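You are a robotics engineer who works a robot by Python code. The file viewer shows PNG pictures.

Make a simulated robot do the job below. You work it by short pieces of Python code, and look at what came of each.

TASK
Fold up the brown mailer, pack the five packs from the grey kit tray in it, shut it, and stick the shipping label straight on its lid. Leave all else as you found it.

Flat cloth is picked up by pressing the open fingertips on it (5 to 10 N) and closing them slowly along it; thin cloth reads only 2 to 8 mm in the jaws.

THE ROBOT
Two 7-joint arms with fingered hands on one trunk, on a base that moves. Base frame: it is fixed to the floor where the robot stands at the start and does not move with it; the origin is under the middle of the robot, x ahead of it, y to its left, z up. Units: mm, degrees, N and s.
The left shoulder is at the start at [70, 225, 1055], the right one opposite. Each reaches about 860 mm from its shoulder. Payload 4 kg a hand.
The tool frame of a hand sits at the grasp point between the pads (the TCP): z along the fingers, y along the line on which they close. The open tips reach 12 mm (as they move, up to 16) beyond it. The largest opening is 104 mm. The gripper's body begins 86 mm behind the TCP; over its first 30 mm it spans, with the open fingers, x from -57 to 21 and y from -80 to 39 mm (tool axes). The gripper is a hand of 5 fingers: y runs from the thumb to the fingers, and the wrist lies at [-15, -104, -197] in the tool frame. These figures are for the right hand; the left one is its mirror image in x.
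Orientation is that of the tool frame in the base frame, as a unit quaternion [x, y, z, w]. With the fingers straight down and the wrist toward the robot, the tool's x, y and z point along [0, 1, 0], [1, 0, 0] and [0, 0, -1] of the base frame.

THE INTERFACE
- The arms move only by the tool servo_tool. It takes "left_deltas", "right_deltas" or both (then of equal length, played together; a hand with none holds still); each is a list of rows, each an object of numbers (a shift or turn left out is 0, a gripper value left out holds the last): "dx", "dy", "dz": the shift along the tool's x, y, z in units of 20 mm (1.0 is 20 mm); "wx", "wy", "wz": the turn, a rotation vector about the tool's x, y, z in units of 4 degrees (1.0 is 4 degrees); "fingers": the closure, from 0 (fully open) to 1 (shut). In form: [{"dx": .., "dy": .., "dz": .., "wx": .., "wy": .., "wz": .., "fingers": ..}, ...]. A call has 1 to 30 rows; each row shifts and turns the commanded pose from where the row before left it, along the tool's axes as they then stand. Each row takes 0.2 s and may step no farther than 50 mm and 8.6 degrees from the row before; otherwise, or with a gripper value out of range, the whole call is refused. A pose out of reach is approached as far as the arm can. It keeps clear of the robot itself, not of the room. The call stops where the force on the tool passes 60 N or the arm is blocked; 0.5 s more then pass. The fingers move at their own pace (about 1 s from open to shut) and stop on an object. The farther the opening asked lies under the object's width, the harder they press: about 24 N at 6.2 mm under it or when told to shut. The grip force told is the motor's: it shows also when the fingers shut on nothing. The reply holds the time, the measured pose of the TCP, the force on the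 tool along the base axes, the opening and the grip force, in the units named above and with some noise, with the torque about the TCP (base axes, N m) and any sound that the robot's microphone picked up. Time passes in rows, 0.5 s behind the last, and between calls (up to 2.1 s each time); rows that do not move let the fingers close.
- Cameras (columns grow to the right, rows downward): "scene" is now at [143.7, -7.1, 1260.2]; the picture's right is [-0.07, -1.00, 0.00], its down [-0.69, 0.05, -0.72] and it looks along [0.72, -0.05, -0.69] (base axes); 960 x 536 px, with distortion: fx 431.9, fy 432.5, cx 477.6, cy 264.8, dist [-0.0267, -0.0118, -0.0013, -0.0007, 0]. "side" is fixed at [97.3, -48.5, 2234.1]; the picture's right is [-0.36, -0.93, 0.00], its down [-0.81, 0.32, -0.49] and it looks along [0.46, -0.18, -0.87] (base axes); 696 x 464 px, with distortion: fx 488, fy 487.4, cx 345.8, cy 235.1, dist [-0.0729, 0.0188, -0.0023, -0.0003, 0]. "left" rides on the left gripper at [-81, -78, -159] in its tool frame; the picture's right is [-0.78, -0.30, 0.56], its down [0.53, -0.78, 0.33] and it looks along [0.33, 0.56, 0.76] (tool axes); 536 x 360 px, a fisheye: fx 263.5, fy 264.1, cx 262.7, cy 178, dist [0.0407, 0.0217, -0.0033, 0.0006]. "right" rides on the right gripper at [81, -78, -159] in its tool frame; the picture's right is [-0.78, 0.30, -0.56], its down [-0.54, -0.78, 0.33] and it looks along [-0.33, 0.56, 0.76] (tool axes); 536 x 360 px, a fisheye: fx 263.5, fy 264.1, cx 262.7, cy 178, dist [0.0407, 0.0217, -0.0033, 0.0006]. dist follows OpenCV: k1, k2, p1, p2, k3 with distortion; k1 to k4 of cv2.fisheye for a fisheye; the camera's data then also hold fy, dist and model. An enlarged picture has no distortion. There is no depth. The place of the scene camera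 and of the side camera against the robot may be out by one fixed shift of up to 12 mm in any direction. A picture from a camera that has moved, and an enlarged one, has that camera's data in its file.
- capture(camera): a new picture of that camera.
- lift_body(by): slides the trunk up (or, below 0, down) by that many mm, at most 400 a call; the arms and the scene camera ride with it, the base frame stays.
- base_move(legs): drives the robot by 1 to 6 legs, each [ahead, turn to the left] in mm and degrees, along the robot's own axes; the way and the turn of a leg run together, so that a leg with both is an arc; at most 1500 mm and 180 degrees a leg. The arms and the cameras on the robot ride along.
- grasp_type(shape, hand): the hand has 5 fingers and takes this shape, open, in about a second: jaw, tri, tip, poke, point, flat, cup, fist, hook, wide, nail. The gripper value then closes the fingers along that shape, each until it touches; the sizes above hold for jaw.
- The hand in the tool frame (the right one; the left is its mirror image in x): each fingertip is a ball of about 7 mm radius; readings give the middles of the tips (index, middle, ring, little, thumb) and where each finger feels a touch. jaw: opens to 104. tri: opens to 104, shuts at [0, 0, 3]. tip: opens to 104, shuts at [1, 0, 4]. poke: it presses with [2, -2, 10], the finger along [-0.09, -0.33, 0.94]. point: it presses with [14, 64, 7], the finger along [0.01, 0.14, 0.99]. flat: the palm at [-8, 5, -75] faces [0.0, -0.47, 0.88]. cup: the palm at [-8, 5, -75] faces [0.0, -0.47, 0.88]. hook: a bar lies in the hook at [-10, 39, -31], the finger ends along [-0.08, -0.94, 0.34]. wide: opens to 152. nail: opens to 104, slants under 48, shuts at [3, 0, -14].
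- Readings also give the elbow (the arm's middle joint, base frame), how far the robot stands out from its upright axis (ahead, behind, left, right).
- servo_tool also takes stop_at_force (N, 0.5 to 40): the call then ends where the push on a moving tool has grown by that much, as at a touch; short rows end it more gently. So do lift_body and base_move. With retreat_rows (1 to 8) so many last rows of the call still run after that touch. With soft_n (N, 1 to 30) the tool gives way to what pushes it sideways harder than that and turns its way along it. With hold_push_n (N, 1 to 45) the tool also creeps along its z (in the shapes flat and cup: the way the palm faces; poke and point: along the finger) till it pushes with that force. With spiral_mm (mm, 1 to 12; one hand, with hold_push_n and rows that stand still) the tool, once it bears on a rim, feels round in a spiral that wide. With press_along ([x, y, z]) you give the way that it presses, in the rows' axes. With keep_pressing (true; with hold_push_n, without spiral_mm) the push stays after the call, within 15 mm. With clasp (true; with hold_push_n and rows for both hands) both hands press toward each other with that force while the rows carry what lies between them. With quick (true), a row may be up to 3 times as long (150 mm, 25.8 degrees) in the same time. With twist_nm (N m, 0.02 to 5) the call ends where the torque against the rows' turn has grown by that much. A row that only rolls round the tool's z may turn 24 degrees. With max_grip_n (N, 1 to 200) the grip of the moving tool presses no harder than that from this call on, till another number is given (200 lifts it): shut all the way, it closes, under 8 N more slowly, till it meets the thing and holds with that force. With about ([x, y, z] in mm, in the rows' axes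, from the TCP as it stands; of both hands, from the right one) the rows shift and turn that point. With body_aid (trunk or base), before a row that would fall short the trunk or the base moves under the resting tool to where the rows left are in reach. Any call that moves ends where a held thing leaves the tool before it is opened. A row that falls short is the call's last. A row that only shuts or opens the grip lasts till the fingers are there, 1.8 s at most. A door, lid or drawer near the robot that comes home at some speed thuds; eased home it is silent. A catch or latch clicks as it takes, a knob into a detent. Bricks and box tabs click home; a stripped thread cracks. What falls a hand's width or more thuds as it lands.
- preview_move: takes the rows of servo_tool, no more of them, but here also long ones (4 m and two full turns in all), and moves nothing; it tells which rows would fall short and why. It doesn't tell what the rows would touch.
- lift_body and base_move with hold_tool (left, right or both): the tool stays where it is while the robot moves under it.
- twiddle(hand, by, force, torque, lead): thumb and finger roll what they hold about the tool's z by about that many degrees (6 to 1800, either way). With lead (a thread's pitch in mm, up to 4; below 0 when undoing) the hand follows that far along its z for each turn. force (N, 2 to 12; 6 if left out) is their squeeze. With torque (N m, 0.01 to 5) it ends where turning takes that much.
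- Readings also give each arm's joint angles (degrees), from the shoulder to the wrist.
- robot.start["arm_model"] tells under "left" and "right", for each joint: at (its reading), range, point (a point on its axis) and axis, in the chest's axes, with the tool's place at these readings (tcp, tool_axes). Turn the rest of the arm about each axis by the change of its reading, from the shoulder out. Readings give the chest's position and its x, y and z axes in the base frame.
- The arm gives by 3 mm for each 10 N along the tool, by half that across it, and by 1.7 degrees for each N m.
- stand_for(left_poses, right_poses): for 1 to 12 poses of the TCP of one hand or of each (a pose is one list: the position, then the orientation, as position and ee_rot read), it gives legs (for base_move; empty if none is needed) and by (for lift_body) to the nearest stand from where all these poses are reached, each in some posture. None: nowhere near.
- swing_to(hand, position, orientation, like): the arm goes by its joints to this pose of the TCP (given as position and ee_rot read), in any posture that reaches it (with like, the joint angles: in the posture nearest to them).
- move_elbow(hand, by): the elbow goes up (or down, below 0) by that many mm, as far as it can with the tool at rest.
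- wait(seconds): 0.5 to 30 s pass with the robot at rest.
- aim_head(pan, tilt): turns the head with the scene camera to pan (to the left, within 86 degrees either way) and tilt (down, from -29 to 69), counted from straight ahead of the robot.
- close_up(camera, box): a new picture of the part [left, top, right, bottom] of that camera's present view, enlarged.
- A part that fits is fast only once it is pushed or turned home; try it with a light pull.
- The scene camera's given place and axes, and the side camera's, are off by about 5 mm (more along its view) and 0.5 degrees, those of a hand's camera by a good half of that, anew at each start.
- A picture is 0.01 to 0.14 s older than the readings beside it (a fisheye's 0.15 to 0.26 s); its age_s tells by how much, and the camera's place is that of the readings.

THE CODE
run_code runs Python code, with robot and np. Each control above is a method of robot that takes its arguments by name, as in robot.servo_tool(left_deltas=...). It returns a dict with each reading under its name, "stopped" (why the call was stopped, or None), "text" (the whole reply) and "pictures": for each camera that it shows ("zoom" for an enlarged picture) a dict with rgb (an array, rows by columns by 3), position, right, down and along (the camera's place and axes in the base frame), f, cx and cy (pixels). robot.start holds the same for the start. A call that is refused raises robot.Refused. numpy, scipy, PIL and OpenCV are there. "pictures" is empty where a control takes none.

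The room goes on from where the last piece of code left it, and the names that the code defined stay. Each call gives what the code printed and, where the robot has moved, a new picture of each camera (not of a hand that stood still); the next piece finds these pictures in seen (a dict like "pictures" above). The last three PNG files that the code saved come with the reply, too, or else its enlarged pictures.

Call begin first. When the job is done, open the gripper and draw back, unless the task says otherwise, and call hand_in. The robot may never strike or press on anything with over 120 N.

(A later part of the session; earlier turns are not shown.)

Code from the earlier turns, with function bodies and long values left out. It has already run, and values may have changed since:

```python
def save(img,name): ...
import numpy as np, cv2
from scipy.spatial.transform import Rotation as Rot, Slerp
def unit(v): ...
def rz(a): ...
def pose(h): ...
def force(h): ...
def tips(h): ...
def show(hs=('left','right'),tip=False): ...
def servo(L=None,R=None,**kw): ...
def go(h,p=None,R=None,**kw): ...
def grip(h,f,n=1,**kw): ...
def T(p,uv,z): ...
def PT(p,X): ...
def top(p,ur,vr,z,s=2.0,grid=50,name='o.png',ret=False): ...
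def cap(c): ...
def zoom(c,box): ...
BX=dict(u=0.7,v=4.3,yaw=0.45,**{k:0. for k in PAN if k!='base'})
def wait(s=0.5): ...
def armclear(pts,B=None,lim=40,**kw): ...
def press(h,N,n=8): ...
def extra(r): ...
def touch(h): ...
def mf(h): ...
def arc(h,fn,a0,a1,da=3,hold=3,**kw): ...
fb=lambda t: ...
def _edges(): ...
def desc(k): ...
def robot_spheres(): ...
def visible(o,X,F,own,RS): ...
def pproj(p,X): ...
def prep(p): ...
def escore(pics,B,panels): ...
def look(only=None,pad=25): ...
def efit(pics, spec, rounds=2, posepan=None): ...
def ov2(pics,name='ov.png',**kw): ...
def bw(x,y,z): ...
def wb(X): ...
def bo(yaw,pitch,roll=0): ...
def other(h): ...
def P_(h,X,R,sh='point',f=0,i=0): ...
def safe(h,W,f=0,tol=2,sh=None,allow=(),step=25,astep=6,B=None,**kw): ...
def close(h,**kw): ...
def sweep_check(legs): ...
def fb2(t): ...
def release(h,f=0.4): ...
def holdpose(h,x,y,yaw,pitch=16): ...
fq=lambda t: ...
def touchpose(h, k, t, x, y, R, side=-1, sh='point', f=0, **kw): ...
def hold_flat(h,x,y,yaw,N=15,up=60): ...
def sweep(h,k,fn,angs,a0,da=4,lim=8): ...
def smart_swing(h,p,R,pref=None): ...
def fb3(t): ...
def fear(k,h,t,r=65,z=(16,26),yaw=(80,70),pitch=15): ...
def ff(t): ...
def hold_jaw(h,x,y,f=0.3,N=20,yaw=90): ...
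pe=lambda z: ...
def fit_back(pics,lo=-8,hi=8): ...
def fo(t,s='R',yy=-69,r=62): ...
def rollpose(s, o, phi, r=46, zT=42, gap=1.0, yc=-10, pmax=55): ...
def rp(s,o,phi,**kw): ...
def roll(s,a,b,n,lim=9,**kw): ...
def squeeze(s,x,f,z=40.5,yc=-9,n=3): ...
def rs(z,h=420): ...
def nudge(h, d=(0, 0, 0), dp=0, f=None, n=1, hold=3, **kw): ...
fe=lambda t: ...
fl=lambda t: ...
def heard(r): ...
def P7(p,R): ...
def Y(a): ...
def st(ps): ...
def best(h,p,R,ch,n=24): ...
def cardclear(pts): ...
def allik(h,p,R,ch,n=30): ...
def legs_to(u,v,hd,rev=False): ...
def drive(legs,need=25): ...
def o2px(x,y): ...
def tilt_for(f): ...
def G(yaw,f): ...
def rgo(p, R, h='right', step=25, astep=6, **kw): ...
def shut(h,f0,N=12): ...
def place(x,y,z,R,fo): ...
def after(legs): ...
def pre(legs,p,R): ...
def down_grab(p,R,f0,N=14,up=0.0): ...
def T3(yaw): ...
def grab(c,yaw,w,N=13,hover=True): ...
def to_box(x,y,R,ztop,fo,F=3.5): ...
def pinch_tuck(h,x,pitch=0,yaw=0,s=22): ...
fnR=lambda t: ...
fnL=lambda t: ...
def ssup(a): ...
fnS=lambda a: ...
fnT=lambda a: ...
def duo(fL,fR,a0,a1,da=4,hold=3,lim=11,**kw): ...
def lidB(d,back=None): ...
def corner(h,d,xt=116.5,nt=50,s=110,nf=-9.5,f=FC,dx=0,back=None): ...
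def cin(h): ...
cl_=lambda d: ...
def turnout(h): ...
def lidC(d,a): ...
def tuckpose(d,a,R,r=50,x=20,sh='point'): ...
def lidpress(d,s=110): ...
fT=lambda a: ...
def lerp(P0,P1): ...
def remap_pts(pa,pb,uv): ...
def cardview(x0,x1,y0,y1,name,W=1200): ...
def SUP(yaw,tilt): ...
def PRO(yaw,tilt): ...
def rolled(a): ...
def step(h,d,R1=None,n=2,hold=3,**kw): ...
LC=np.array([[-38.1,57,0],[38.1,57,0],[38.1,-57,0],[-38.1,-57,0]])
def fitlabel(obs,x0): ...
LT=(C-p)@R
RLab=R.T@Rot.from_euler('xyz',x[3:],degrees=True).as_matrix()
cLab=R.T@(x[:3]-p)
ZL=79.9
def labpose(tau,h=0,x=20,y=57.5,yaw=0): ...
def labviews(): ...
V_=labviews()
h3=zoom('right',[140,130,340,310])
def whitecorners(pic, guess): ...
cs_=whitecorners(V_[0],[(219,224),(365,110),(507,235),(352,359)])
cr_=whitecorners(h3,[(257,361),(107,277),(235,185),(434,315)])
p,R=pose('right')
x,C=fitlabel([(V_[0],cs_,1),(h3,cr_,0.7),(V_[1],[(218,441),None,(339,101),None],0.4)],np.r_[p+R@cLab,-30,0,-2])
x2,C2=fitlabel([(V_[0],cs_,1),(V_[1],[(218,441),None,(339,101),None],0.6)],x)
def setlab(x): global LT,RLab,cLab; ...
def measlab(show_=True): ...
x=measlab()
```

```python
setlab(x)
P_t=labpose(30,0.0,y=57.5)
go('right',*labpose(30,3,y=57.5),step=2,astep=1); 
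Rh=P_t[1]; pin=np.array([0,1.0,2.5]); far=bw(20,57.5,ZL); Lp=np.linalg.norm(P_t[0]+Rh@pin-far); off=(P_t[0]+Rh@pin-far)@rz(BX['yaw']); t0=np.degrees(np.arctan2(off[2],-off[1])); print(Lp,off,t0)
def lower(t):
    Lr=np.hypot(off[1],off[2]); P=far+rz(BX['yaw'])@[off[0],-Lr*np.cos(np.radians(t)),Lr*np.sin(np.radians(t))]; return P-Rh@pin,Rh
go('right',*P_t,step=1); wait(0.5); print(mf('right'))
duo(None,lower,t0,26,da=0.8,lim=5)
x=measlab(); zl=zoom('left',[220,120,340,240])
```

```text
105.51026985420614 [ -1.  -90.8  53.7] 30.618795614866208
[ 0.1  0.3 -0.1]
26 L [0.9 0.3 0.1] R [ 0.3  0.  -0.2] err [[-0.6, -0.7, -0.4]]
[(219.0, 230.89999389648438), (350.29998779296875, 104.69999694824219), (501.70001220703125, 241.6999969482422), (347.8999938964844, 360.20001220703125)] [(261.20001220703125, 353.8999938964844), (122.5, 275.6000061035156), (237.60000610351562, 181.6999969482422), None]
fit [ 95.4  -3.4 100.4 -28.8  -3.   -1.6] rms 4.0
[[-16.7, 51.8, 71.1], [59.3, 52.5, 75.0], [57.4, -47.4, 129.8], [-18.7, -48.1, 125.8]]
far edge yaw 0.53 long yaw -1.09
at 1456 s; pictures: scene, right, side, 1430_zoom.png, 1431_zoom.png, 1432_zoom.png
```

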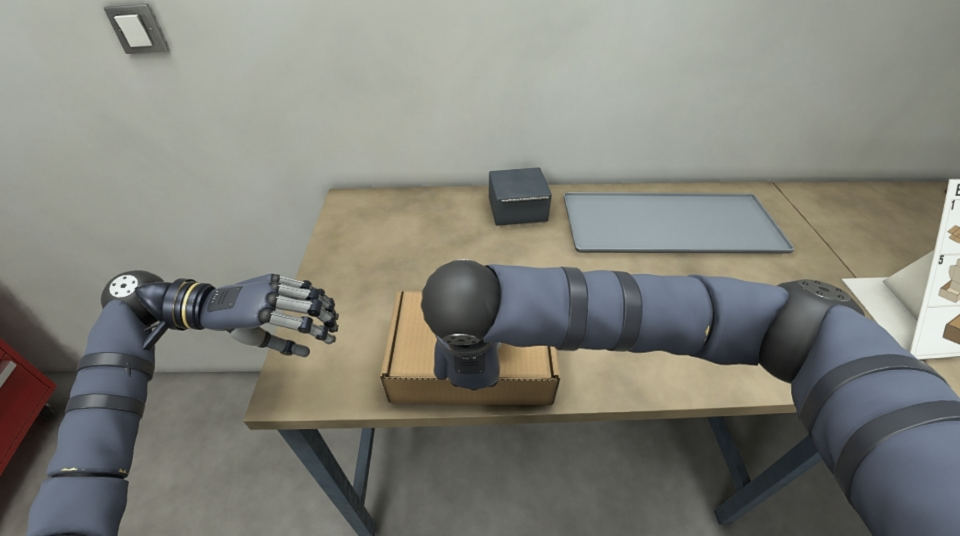

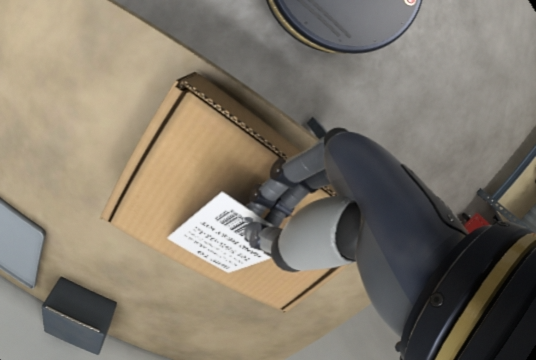

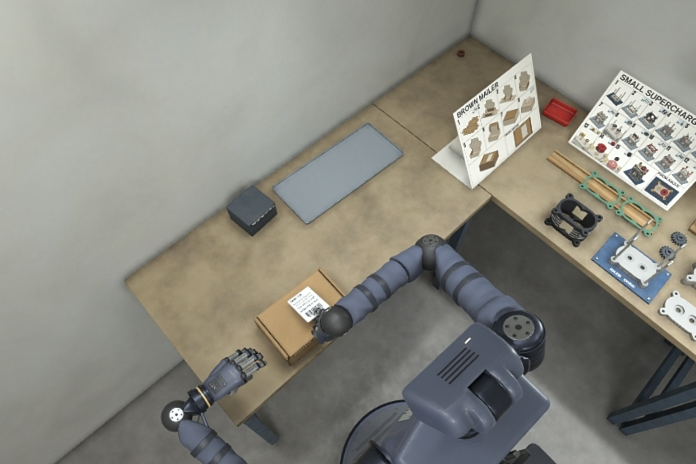

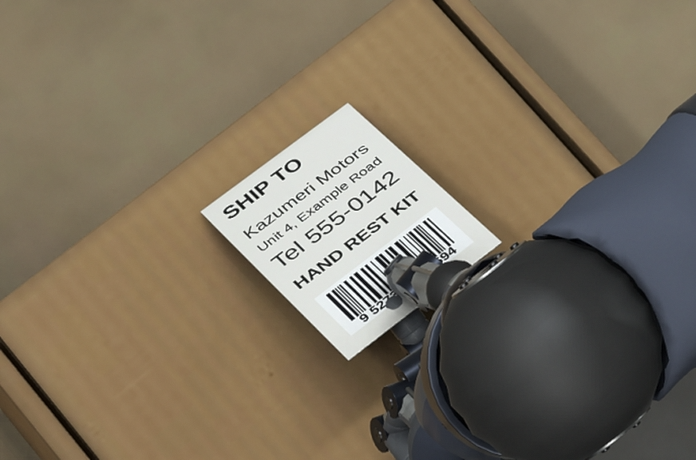

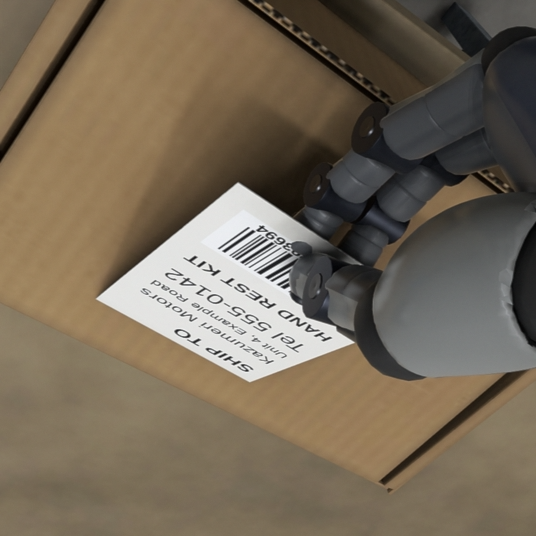

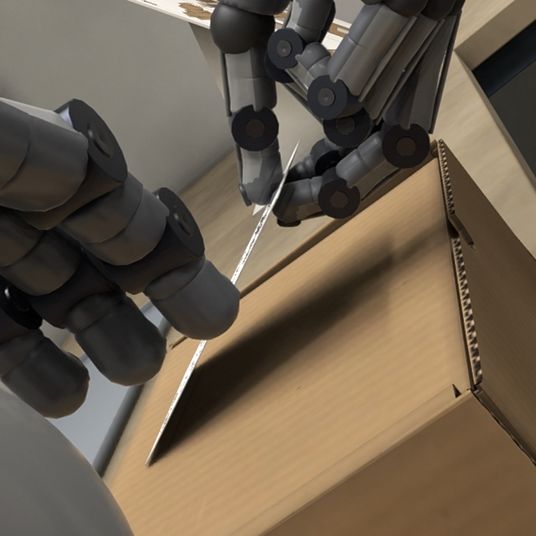

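```python
import inspect
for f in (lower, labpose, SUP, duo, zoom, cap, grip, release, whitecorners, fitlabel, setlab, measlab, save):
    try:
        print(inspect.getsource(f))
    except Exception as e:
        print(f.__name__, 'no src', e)
r=wait(0.5)
show('right'); show('left')
print(t0, pin, far, LC)
print(Rh)
```

```text
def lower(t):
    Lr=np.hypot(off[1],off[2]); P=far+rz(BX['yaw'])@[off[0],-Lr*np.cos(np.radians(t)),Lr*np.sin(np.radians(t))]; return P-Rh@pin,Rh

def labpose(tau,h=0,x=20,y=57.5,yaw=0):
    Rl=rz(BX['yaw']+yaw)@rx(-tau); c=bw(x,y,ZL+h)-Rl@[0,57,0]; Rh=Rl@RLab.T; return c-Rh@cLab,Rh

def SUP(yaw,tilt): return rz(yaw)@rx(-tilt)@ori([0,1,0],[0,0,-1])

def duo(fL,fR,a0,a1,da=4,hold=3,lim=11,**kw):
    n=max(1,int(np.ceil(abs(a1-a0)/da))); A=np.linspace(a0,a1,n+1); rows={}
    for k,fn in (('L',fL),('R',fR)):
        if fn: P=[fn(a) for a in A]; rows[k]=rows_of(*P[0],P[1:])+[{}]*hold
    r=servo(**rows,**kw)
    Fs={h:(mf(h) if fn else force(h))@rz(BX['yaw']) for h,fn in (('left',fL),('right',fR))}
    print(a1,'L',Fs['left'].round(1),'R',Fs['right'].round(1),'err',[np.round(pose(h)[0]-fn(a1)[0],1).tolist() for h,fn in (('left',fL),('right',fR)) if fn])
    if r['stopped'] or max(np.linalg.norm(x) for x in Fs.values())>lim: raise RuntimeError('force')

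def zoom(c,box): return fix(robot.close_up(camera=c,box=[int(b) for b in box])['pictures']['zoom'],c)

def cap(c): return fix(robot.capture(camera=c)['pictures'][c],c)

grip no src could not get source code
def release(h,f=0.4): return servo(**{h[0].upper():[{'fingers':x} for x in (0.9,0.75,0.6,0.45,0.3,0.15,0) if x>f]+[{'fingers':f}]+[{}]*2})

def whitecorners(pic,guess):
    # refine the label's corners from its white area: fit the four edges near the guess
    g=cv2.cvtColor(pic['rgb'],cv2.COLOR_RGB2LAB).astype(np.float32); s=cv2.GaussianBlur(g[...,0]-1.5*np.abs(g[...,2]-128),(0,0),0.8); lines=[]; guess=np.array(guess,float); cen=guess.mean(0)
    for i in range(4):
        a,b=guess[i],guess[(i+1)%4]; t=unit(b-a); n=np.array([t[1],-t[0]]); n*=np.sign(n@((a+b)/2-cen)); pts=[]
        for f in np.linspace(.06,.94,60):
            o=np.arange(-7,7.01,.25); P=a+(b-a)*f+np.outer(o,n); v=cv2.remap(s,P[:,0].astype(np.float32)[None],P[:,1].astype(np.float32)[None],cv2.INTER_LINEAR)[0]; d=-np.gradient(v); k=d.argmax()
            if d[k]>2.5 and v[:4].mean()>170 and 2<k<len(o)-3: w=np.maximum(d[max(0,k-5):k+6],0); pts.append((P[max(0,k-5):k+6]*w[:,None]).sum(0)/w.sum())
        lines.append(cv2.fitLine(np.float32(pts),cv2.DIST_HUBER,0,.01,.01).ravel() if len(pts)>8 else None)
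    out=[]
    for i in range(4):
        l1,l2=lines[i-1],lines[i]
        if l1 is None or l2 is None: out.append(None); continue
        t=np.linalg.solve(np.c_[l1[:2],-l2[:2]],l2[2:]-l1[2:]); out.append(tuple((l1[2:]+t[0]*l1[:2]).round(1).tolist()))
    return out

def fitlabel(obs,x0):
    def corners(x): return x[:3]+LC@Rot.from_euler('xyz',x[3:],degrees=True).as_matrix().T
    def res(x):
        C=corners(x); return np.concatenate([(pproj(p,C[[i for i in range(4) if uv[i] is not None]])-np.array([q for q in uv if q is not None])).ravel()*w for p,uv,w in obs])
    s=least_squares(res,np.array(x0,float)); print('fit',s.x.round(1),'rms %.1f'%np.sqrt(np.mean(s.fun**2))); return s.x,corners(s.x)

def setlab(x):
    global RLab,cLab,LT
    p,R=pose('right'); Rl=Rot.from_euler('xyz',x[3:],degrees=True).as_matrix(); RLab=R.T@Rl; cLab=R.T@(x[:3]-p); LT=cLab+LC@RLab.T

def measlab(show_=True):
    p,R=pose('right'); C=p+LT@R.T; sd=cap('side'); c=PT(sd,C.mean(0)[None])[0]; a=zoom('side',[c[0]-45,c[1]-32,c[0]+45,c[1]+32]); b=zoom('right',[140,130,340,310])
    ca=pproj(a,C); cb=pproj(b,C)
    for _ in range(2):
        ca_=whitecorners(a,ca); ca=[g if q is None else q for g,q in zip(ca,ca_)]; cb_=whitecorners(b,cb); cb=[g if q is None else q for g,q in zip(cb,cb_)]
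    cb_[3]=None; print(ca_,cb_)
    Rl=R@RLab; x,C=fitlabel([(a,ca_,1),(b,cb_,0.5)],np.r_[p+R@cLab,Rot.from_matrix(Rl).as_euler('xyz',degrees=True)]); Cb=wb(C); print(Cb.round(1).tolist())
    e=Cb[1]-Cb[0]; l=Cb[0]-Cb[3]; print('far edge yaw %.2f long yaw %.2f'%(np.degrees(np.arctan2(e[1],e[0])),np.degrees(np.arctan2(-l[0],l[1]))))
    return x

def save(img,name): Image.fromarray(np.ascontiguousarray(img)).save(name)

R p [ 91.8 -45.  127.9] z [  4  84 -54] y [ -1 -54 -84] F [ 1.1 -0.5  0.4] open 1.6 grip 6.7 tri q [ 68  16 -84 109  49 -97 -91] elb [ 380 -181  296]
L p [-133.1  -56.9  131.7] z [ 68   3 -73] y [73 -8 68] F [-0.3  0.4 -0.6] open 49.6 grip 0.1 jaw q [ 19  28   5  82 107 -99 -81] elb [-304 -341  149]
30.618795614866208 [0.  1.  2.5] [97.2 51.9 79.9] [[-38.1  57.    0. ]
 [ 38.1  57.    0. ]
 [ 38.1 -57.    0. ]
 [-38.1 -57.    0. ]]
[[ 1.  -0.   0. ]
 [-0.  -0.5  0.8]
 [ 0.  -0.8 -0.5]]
at 1456 s; pictures: scene, side
```

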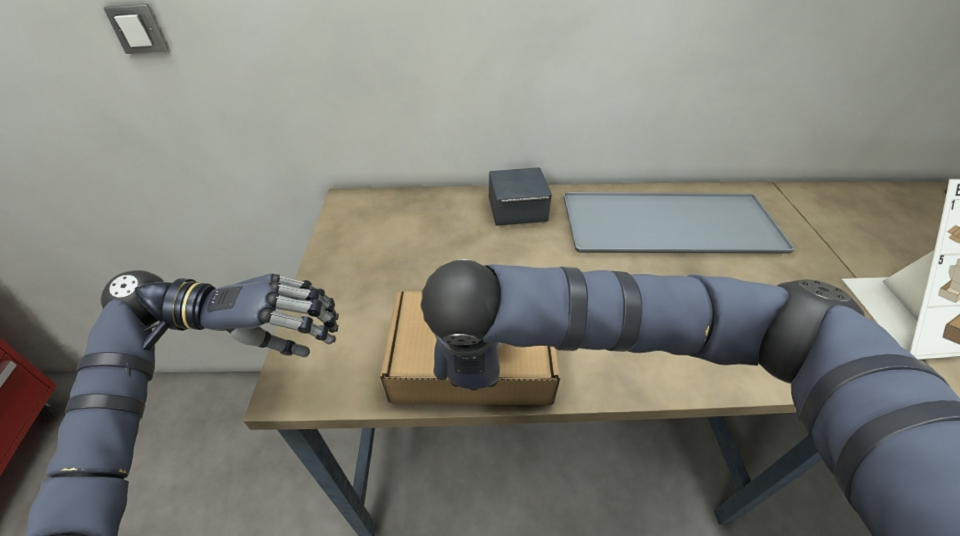

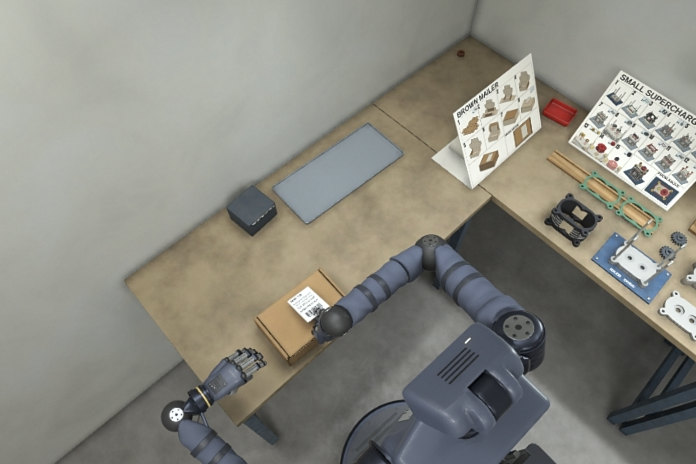

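```python
def look3():
    a=zoom('side',[250,262,355,368]); b=zoom('left',[200,100,380,260]); c=cap('right')
    save(a['rgb'],'a.png'); save(b['rgb'],'b.png'); save(c['rgb'],'c.png'); return a,b,c
A3=look3()
print(tips('right').round(1), wb(tips('right')).round(1))
```

```text
[[ 99.9 -47.  120.1]
 [ 83.2 -46.  120.1]
 [ 64.  -97.4 167.1]
 [ 52.  -99.8 170.8]
 [ 93.5 -41.8 129.9]] [[ 26.5 -41.2 120.1]
 [  9.8 -40.8 120.1]
 [ -7.5 -93.  167.1]
 [-19.3 -95.8 170.8]
 [ 19.9 -36.3 129.9]]
at 1456 s; pictures: a.png, b.png, c.png
```

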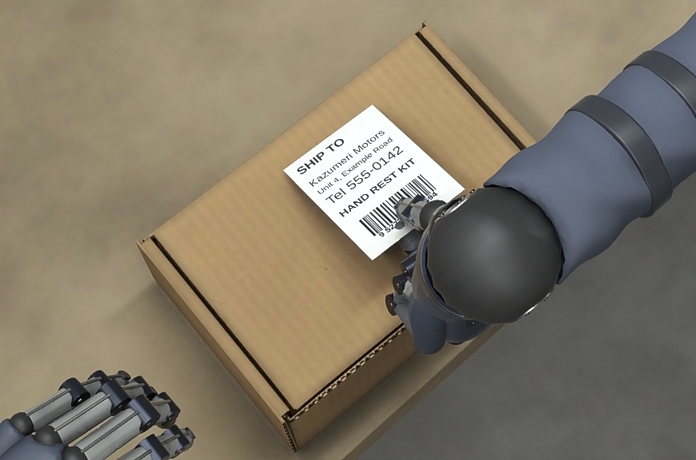

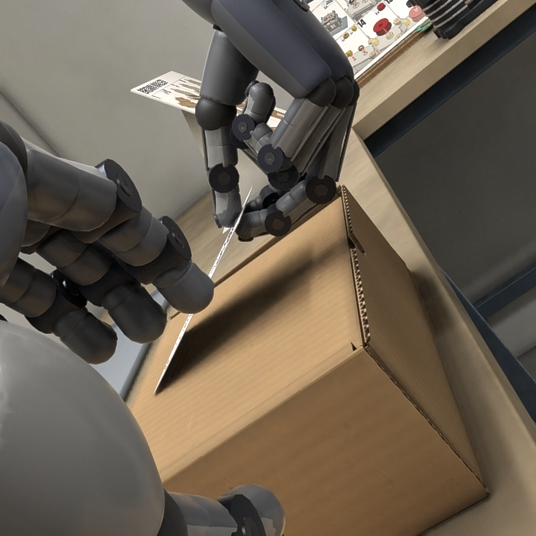

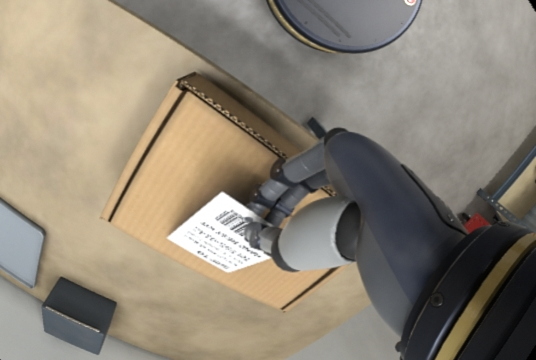

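```python
duo(None,lower,26,20,da=0.8,lim=5)
show('right'); print(touch('right'))
duo(None,lower,20,16,da=0.6,lim=5)
show('right'); print(touch('right'))
A3=look3()
```

```text
20 L [-0.8  0.3 -0.7] R [-0.2 -0.6  0.2] err [[-1.8, -1.0, -0.6]]
R p [ 90.5 -49.7 117.6] z [  4  84 -54] y [ -1 -54 -84] F [-1.1 -0.6  0.5] open 1.6 grip 6.9 tri q [ 67  16 -86 109  48 -96 -91] elb [ 378 -178  292]
[[9.1, 2.2, 2.4], [-8.9, 2.5, 2.3], -, -, [-0.2, 1.0, 3.8]]
16 L [ 0.6 -0.4 -0.5] R [-0.2 -0.1  0.2] err [[-0.7, -1.1, -0.4]]
R p [ 91.5 -52.  110.8] z [  4  84 -54] y [ -1 -54 -84] F [0.7 0.8 0.5] open 1.1 grip 6.5 tri q [ 66  16 -86 109  47 -96 -90] elb [ 380 -181  286]
[[9.5, 2.9, 0.7], [-9.1, 1.5, 2.0], -, -, [0.0, 1.2, 4.0]]
at 1461 s; pictures: scene, right, side, a.png, b.png, c.png
```

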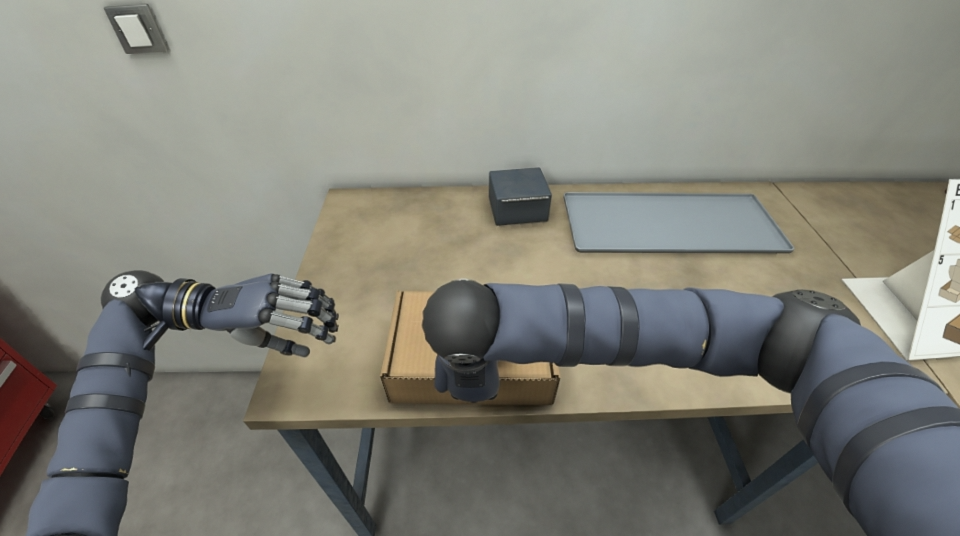

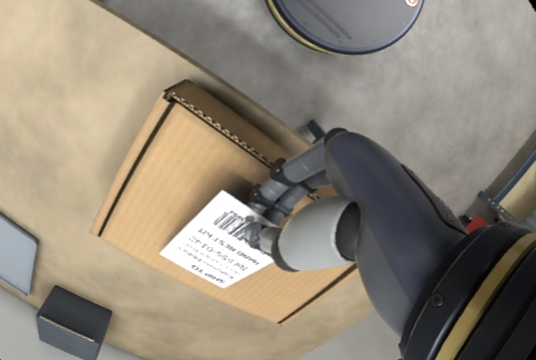

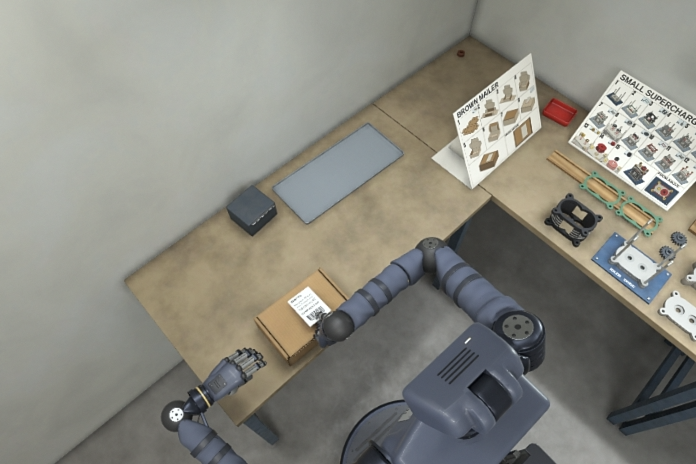

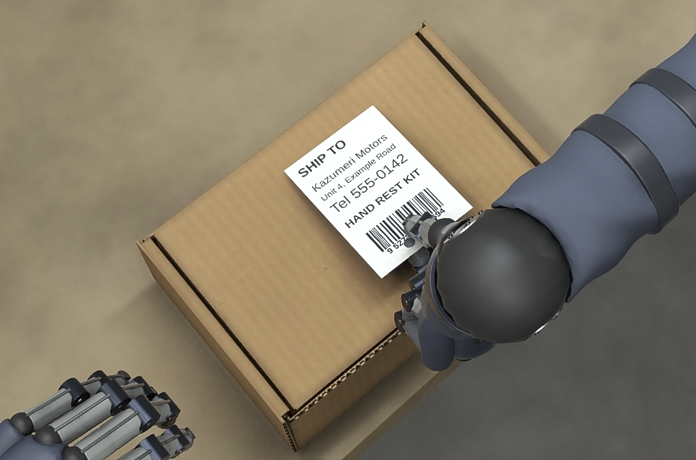

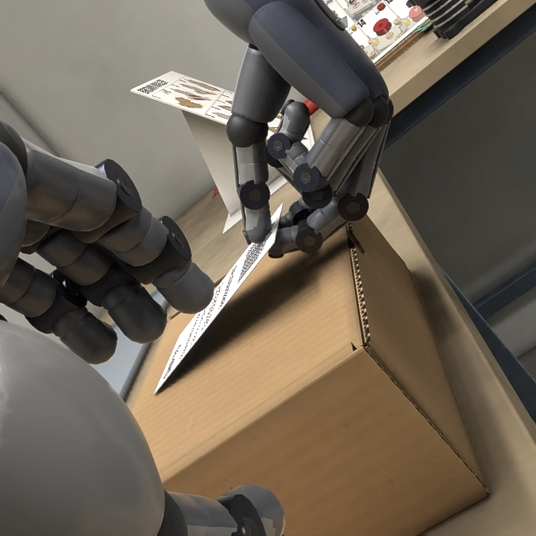

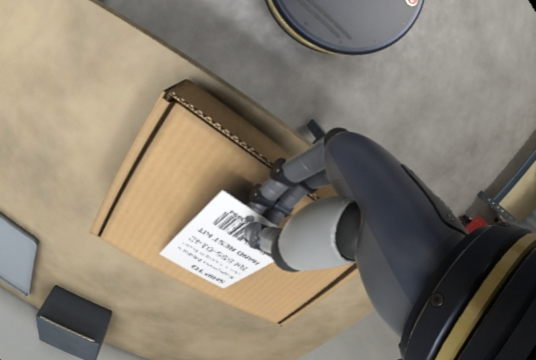

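```python
a,b,c=A3
g=[(285,171),(373,106),(472,208),(382,278)]
ca=whitecorners(a,g); print(ca)
zr=zoom('right',[140,160,320,320]); save(zr['rgb'],'zr.png')
x0=np.r_[bw(20,2,95),-16,0,-2.2]
x,C=fitlabel([(a,ca,1)],x0); print(wb(C).round(1))
print([wb(T(a,ca[i],80.2)).round(1) for i in (0,1)])
print(pproj(zr,C).round(0))
im=top(a,(-80,230),(-130,130),79.5,3,20,'t.png')
```

```text
[(283.29998779296875, 170.60000610351562), (372.29998779296875, 104.5), (472.5, 206.89999389648438), (381.1000061035156, 278.1000061035156)]
fit [ 94.1  -6.3  98.7 -13.9   0.7  -3.1] rms 0.0
[[-18.3  55.2  85.5]
 [ 57.9  54.   84.5]
 [ 56.5 -56.6 111.9]
 [-19.7 -55.5 112.9]]
[array([-17.6,  57.1,  80.2]), array([58.7, 55.5, 80.2])]
[[272. 376.]
 [ 93. 285.]
 [275. 108.]
 [487. 249.]]
at 1461 s; pictures: zr.png, t.png
```

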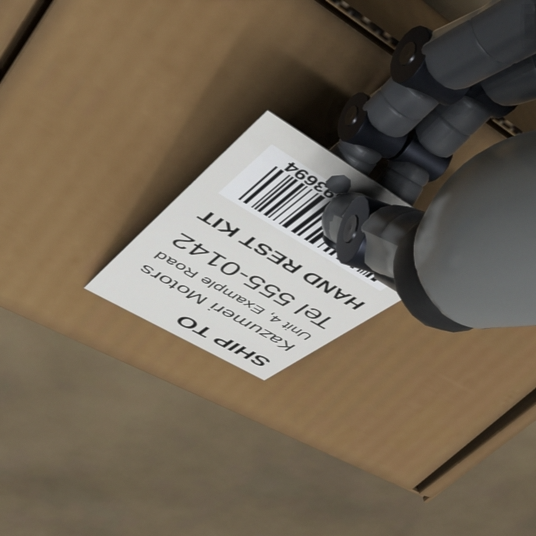

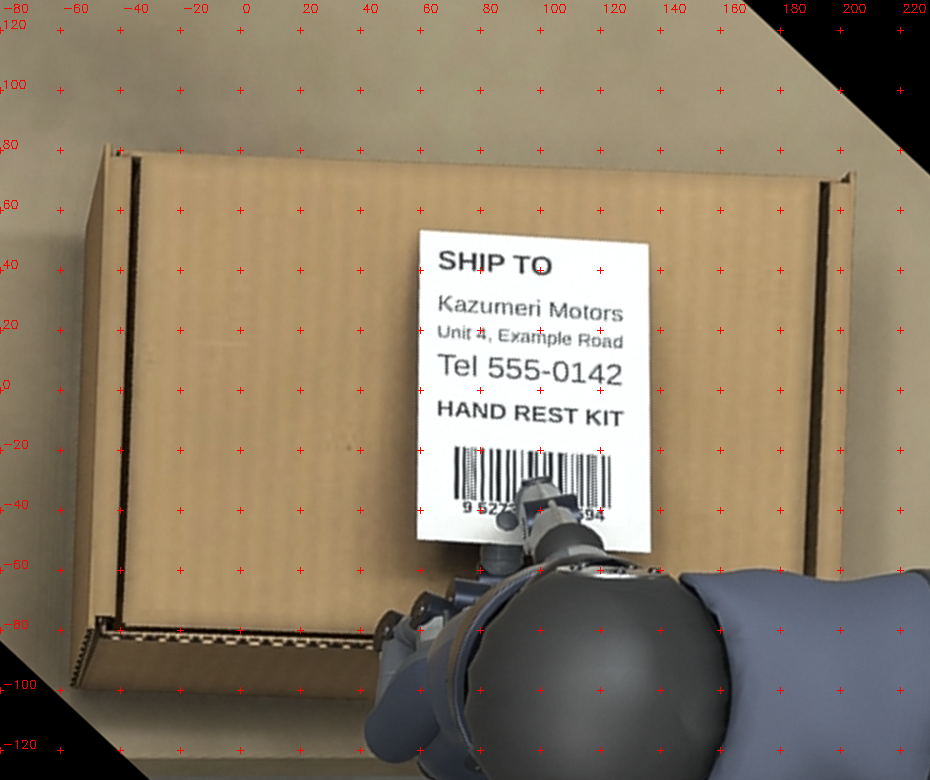

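```python
def yawed(t,dy):
    p,R=lower(t); Q=rz(dy); return far+Q@(p-far),Q@R
duo(None,lambda d:yawed(16,d),0,1.2,da=0.3,lim=5)
def meas2(g):
    a=zoom('side',[250,262,355,368]); 
    for _ in range(2):
        ca=whitecorners(a,g); g=[q if c is None else c for c,q in zip(ca,g)]
    print([None if c is None else np.round(c,1).tolist() for c in ca])
    x,C=fitlabel([(a,ca,1)],np.r_[bw(20,2,95),-14,0,-2.2]); print(wb(C).round(1).tolist())
    F=[wb(T(a,g[i],80.2)) for i in (0,1)]; print('far',np.round(F,1).tolist(),'yaw %.2f'%np.degrees(np.arctan2(*(F[1]-F[0])[[1,0]])))
    save(a['rgb'],'a.png'); return g,a
g,a=meas2(g); show('right')
```

```text
1.2 L [-0.2 -0.7  0.1] R [-0.  -0.2 -0.2] err [[-0.7, -1.4, -1.2]]
[[284.1, 168.9], [372.8, 102.5], [473.5, 203.8], [382.5, 275.4]]
fit [ 95.4  -5.7  99.6 -14.2   0.7  -2.8] rms 0.0
[[-17.3, 55.5, 86.1], [58.9, 54.7, 85.2], [58.2, -55.8, 113.1], [-18.0, -55.0, 114.1]]
far [[-16.4, 57.7, 80.2], [59.9, 56.5, 80.2]] yaw -0.92
R p [ 93.7 -52.5 110. ] z [  3  84 -54] y [  0 -54 -84] F [-0.1 -0.1  0.4] open 1.1 grip 7.0 tri q [ 66  16 -86 110  47 -95 -91] elb [ 383 -180  290]
at 1463 s; pictures: scene, side, a.png
```

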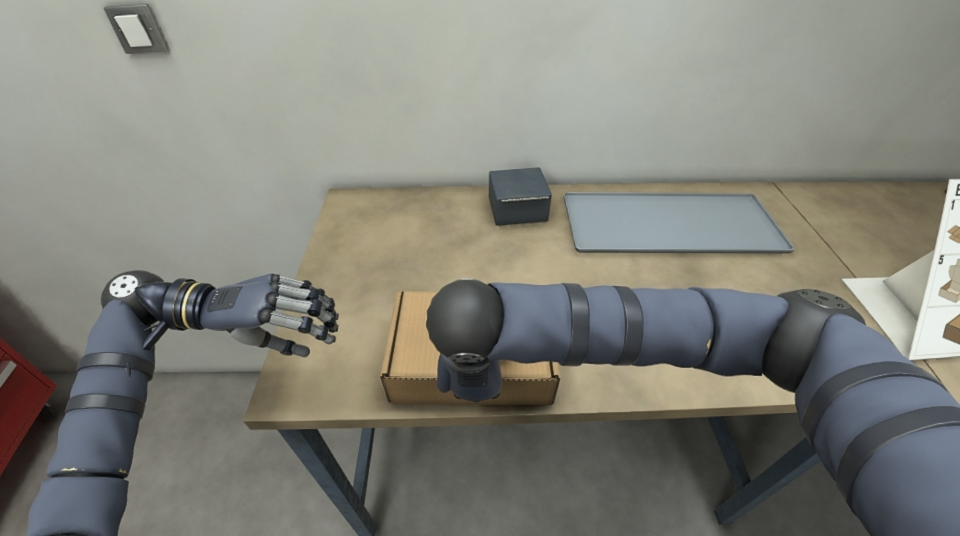

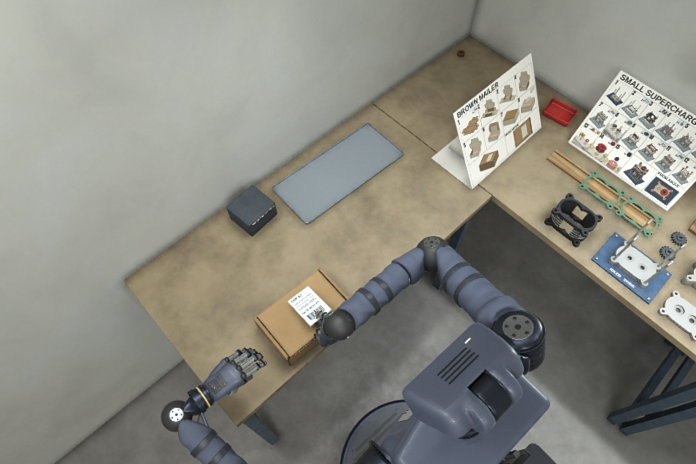

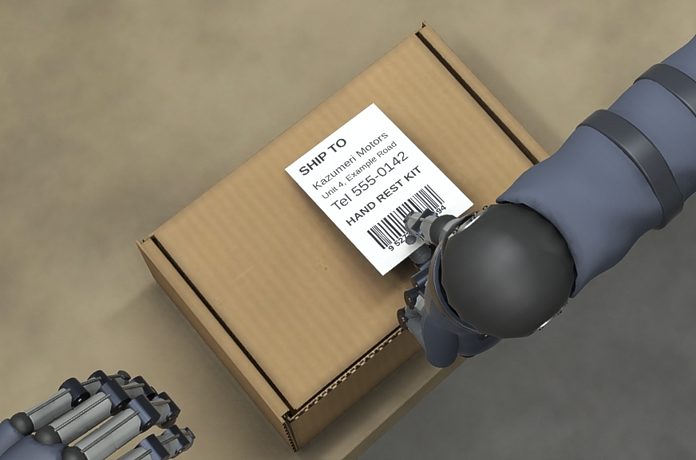

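```python
def yw(t,dy,dx=0):
    p,R=yawed(t,dy); return p+rz(BX['yaw'])@[dx,0,0],R
duo(None,lambda s:yw(16-2*s,1.2+0.8*s,-1.0*s),0,1,da=0.15,lim=4)
show('right'); print(touch('right'))
g,a=meas2([(284,169),(373,103),(474,207),(384,278)])
b=zoom('left',[260,140,360,220]); save(b['rgb'],'b.png')
```

```text
1 L [-0.2  0.3  0. ] R [ 0.1 -0.1  0.7] err [[-0.8, -1.8, -1.2]]
R p [ 94.  -53.8 106.4] z [  1  84 -54] y [  1 -54 -84] F [-0.2 -0.7  0.4] open 1.0 grip 7.4 tri q [ 66  17 -87 110  47 -94 -92] elb [ 386 -186  288]
[[8.7, 2.6, 1.2], [-8.8, 1.3, 1.3], -, -, [1.2, 0.5, 3.7]]
[[285.3, 169.8], [373.2, 102.3], [476.2, 206.4], [386.3, 279.0]]
fit [ 96.1  -6.7  97.  -11.8   0.3  -2.2] rms 0.0
[[-17.0, 54.7, 85.6], [59.2, 54.7, 85.1], [59.4, -56.9, 108.4], [-16.8, -56.9, 108.8]]
far [[-16.2, 56.6, 80.2], [60.2, 56.4, 80.2]] yaw -0.18
at 1465 s; pictures: scene, right, side, a.png, b.png
```

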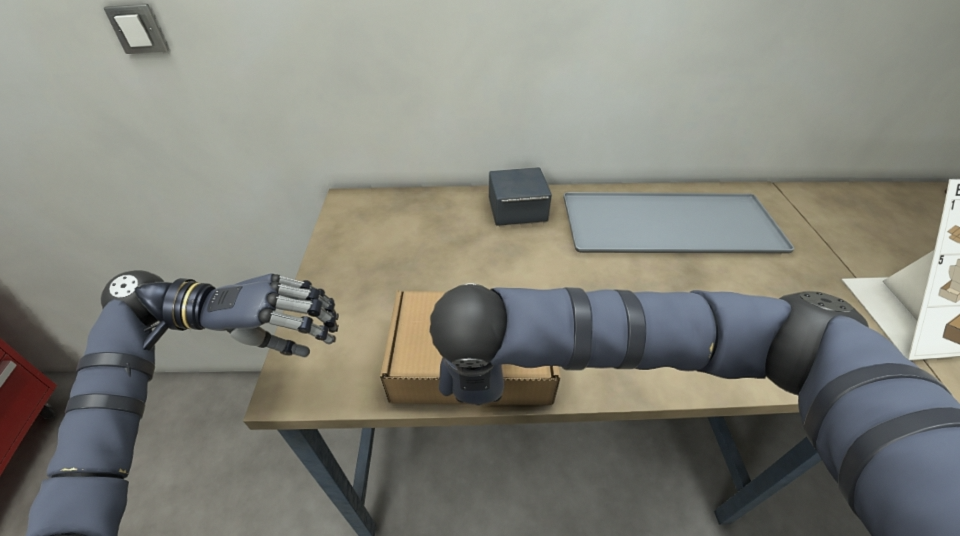

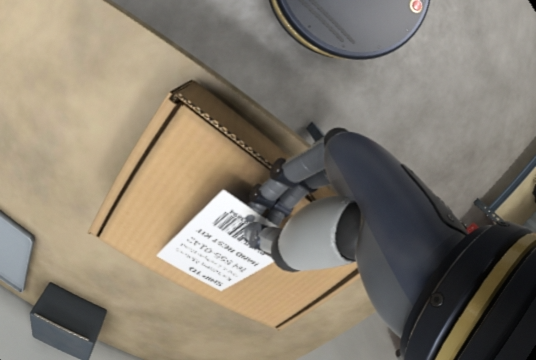

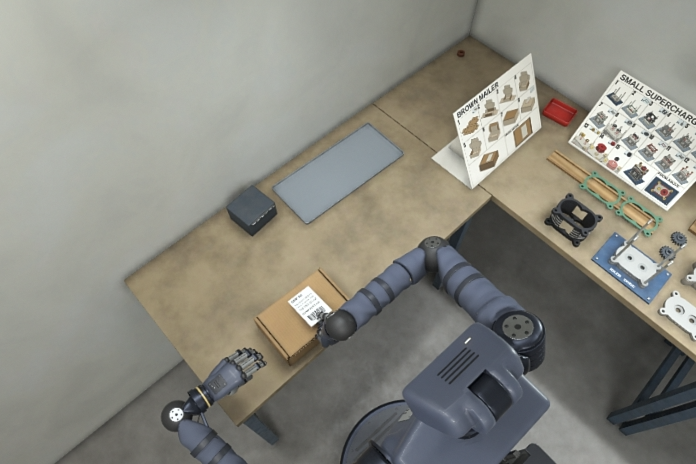

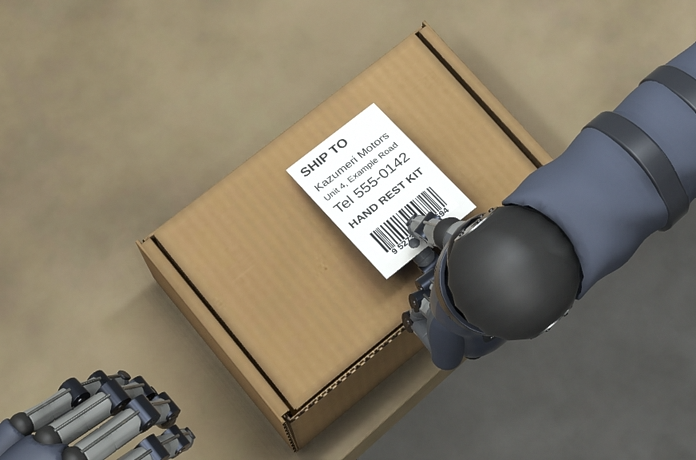

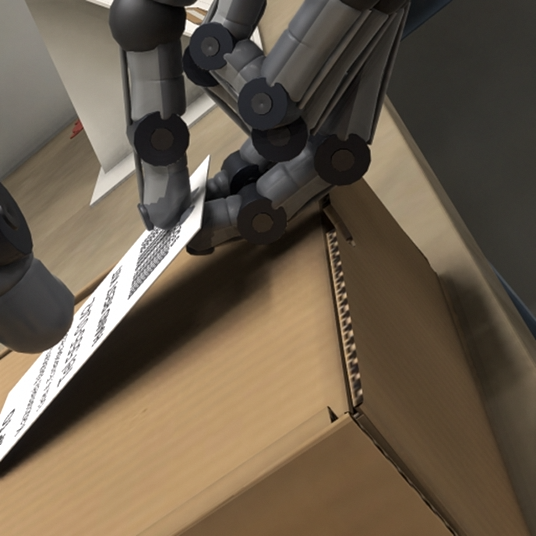

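```python
p,R=pose('right'); Pk=yw(14,2.0,-1.0)
d=R.T@np.array([0,0,2.0])/20
r=servo(R=[{'dx':d[0],'dy':d[1],'dz':d[2],'fingers':0.94},{},{},{},{}])
print(r['stopped']); show('right'); print(touch('right')); print(wb(tips('right')).round(1))
g,a=meas2(g)
b=zoom('left',[260,140,360,220]); save(b['rgb'],'b.png')
```

```text
None
R p [ 95.3 -53.5 107.8] z [  1  84 -54] y [  1 -54 -84] F [-0.9  0.1  0. ] open 7.8 grip 0.0 tri q [ 66  17 -86 110  47 -95 -92] elb [ 385 -185  290]
-
[[ 31.  -49.8  97.5]
 [ 13.7 -50.   97. ]
 [ -1.7 -93.8 145. ]
 [-13.3 -98.  149.2]
 [ 22.3 -40.3 114.9]]
[[283.2, 173.4], [368.9, 103.1], [475.3, 202.6], [387.8, 278.3]]
fit [ 95.1  -6.5  98.3 -12.6  -0.1  -0.3] rms 0.1
[[-19.7, 53.5, 85.8], [56.5, 55.9, 85.9], [60.1, -55.3, 110.8], [-16.1, -57.7, 110.7]]
far [[-18.8, 55.5, 80.2], [57.6, 57.9, 80.2]] yaw 1.78
at 1466 s; pictures: scene, right, side, a.png, b.png
```

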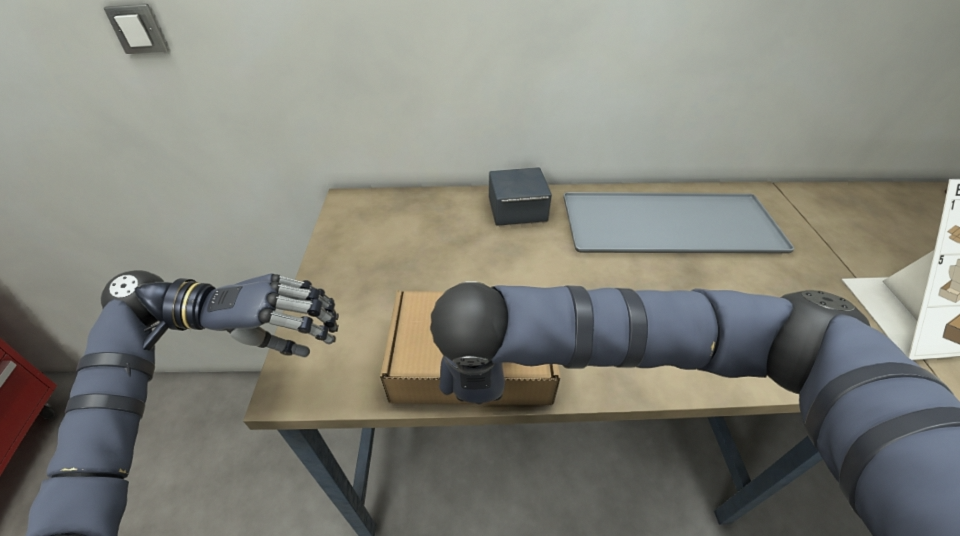

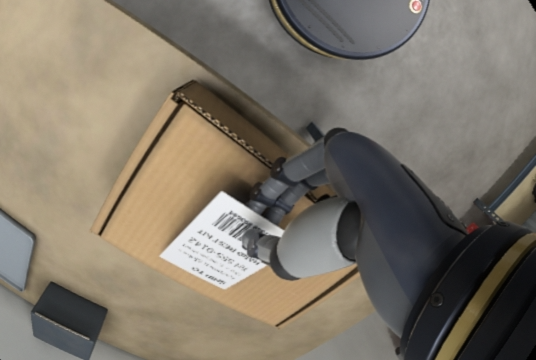

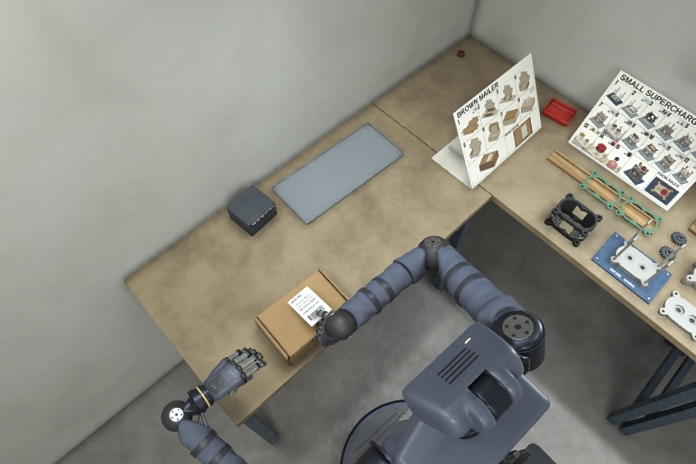

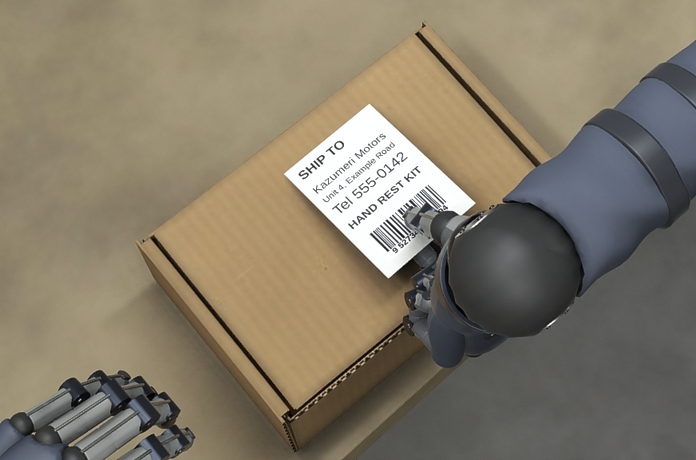

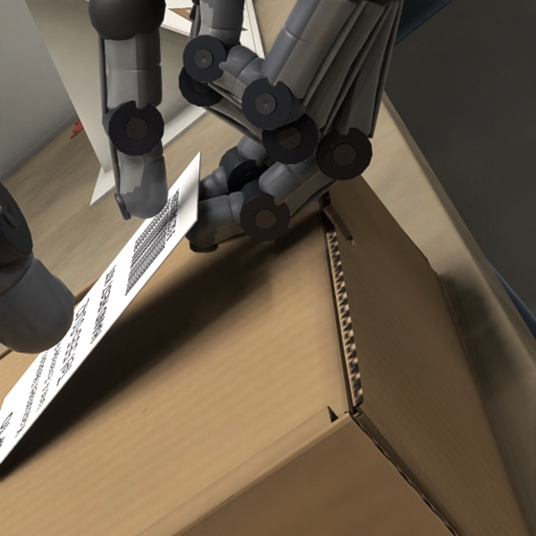

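```python
def hstep(h,dbox,n=4,hold=3,**kw):
    p,R=pose(h); d=R.T@(rz(BX['yaw'])@np.array(dbox,float))/20/n
    r=servo(**{h[0].upper():[{'dx':d[0],'dy':d[1],'dz':d[2]}]*n+[{}]*hold},**kw)
    print(h,wb(pose(h)[0]).round(1),'F',(force(h)@rz(BX['yaw'])).round(1),r['stopped']); return r
hstep('right',[-3,0,0]); g,a=meas2(g)
hstep('right',[0,-3,-0.5]); g,a=meas2(g)
b=zoom('left',[260,140,360,220]); save(b['rgb'],'b.png')
```

```text
right [ 18.6 -47.4 108.9] F [ 0.3  0.1 -0.5] None
[[281.8, 172.2], [369.4, 104.3], [472.2, 206.4], [382.2, 279.7]]
fit [ 93.4  -6.1  98.3 -13.    0.1  -2. ] rms 0.1
[[-19.9, 54.9, 85.6], [56.3, 55.1, 85.5], [56.7, -56.0, 111.0], [-19.5, -56.2, 111.2]]
far [[-19.0, 56.8, 80.2], [57.3, 57.0, 80.2]] yaw 0.10
right [ 17.8 -50.9 108.7] F [-0.5  0.1  0.4] None
[[282.5, 173.1], [370.5, 105.5], [473.2, 209.8], [383.0, 282.6]]
fit [ 93.1  -7.2  97.1 -11.9   0.1  -2.3] rms 0.0
[[-19.8, 54.1, 85.4], [56.4, 54.0, 85.2], [56.2, -57.5, 108.8], [-20.0, -57.4, 108.9]]
far [[-19.1, 56.0, 80.2], [57.3, 55.8, 80.2]] yaw -0.18
at 1469 s; pictures: scene, right, side, a.png, b.png
```

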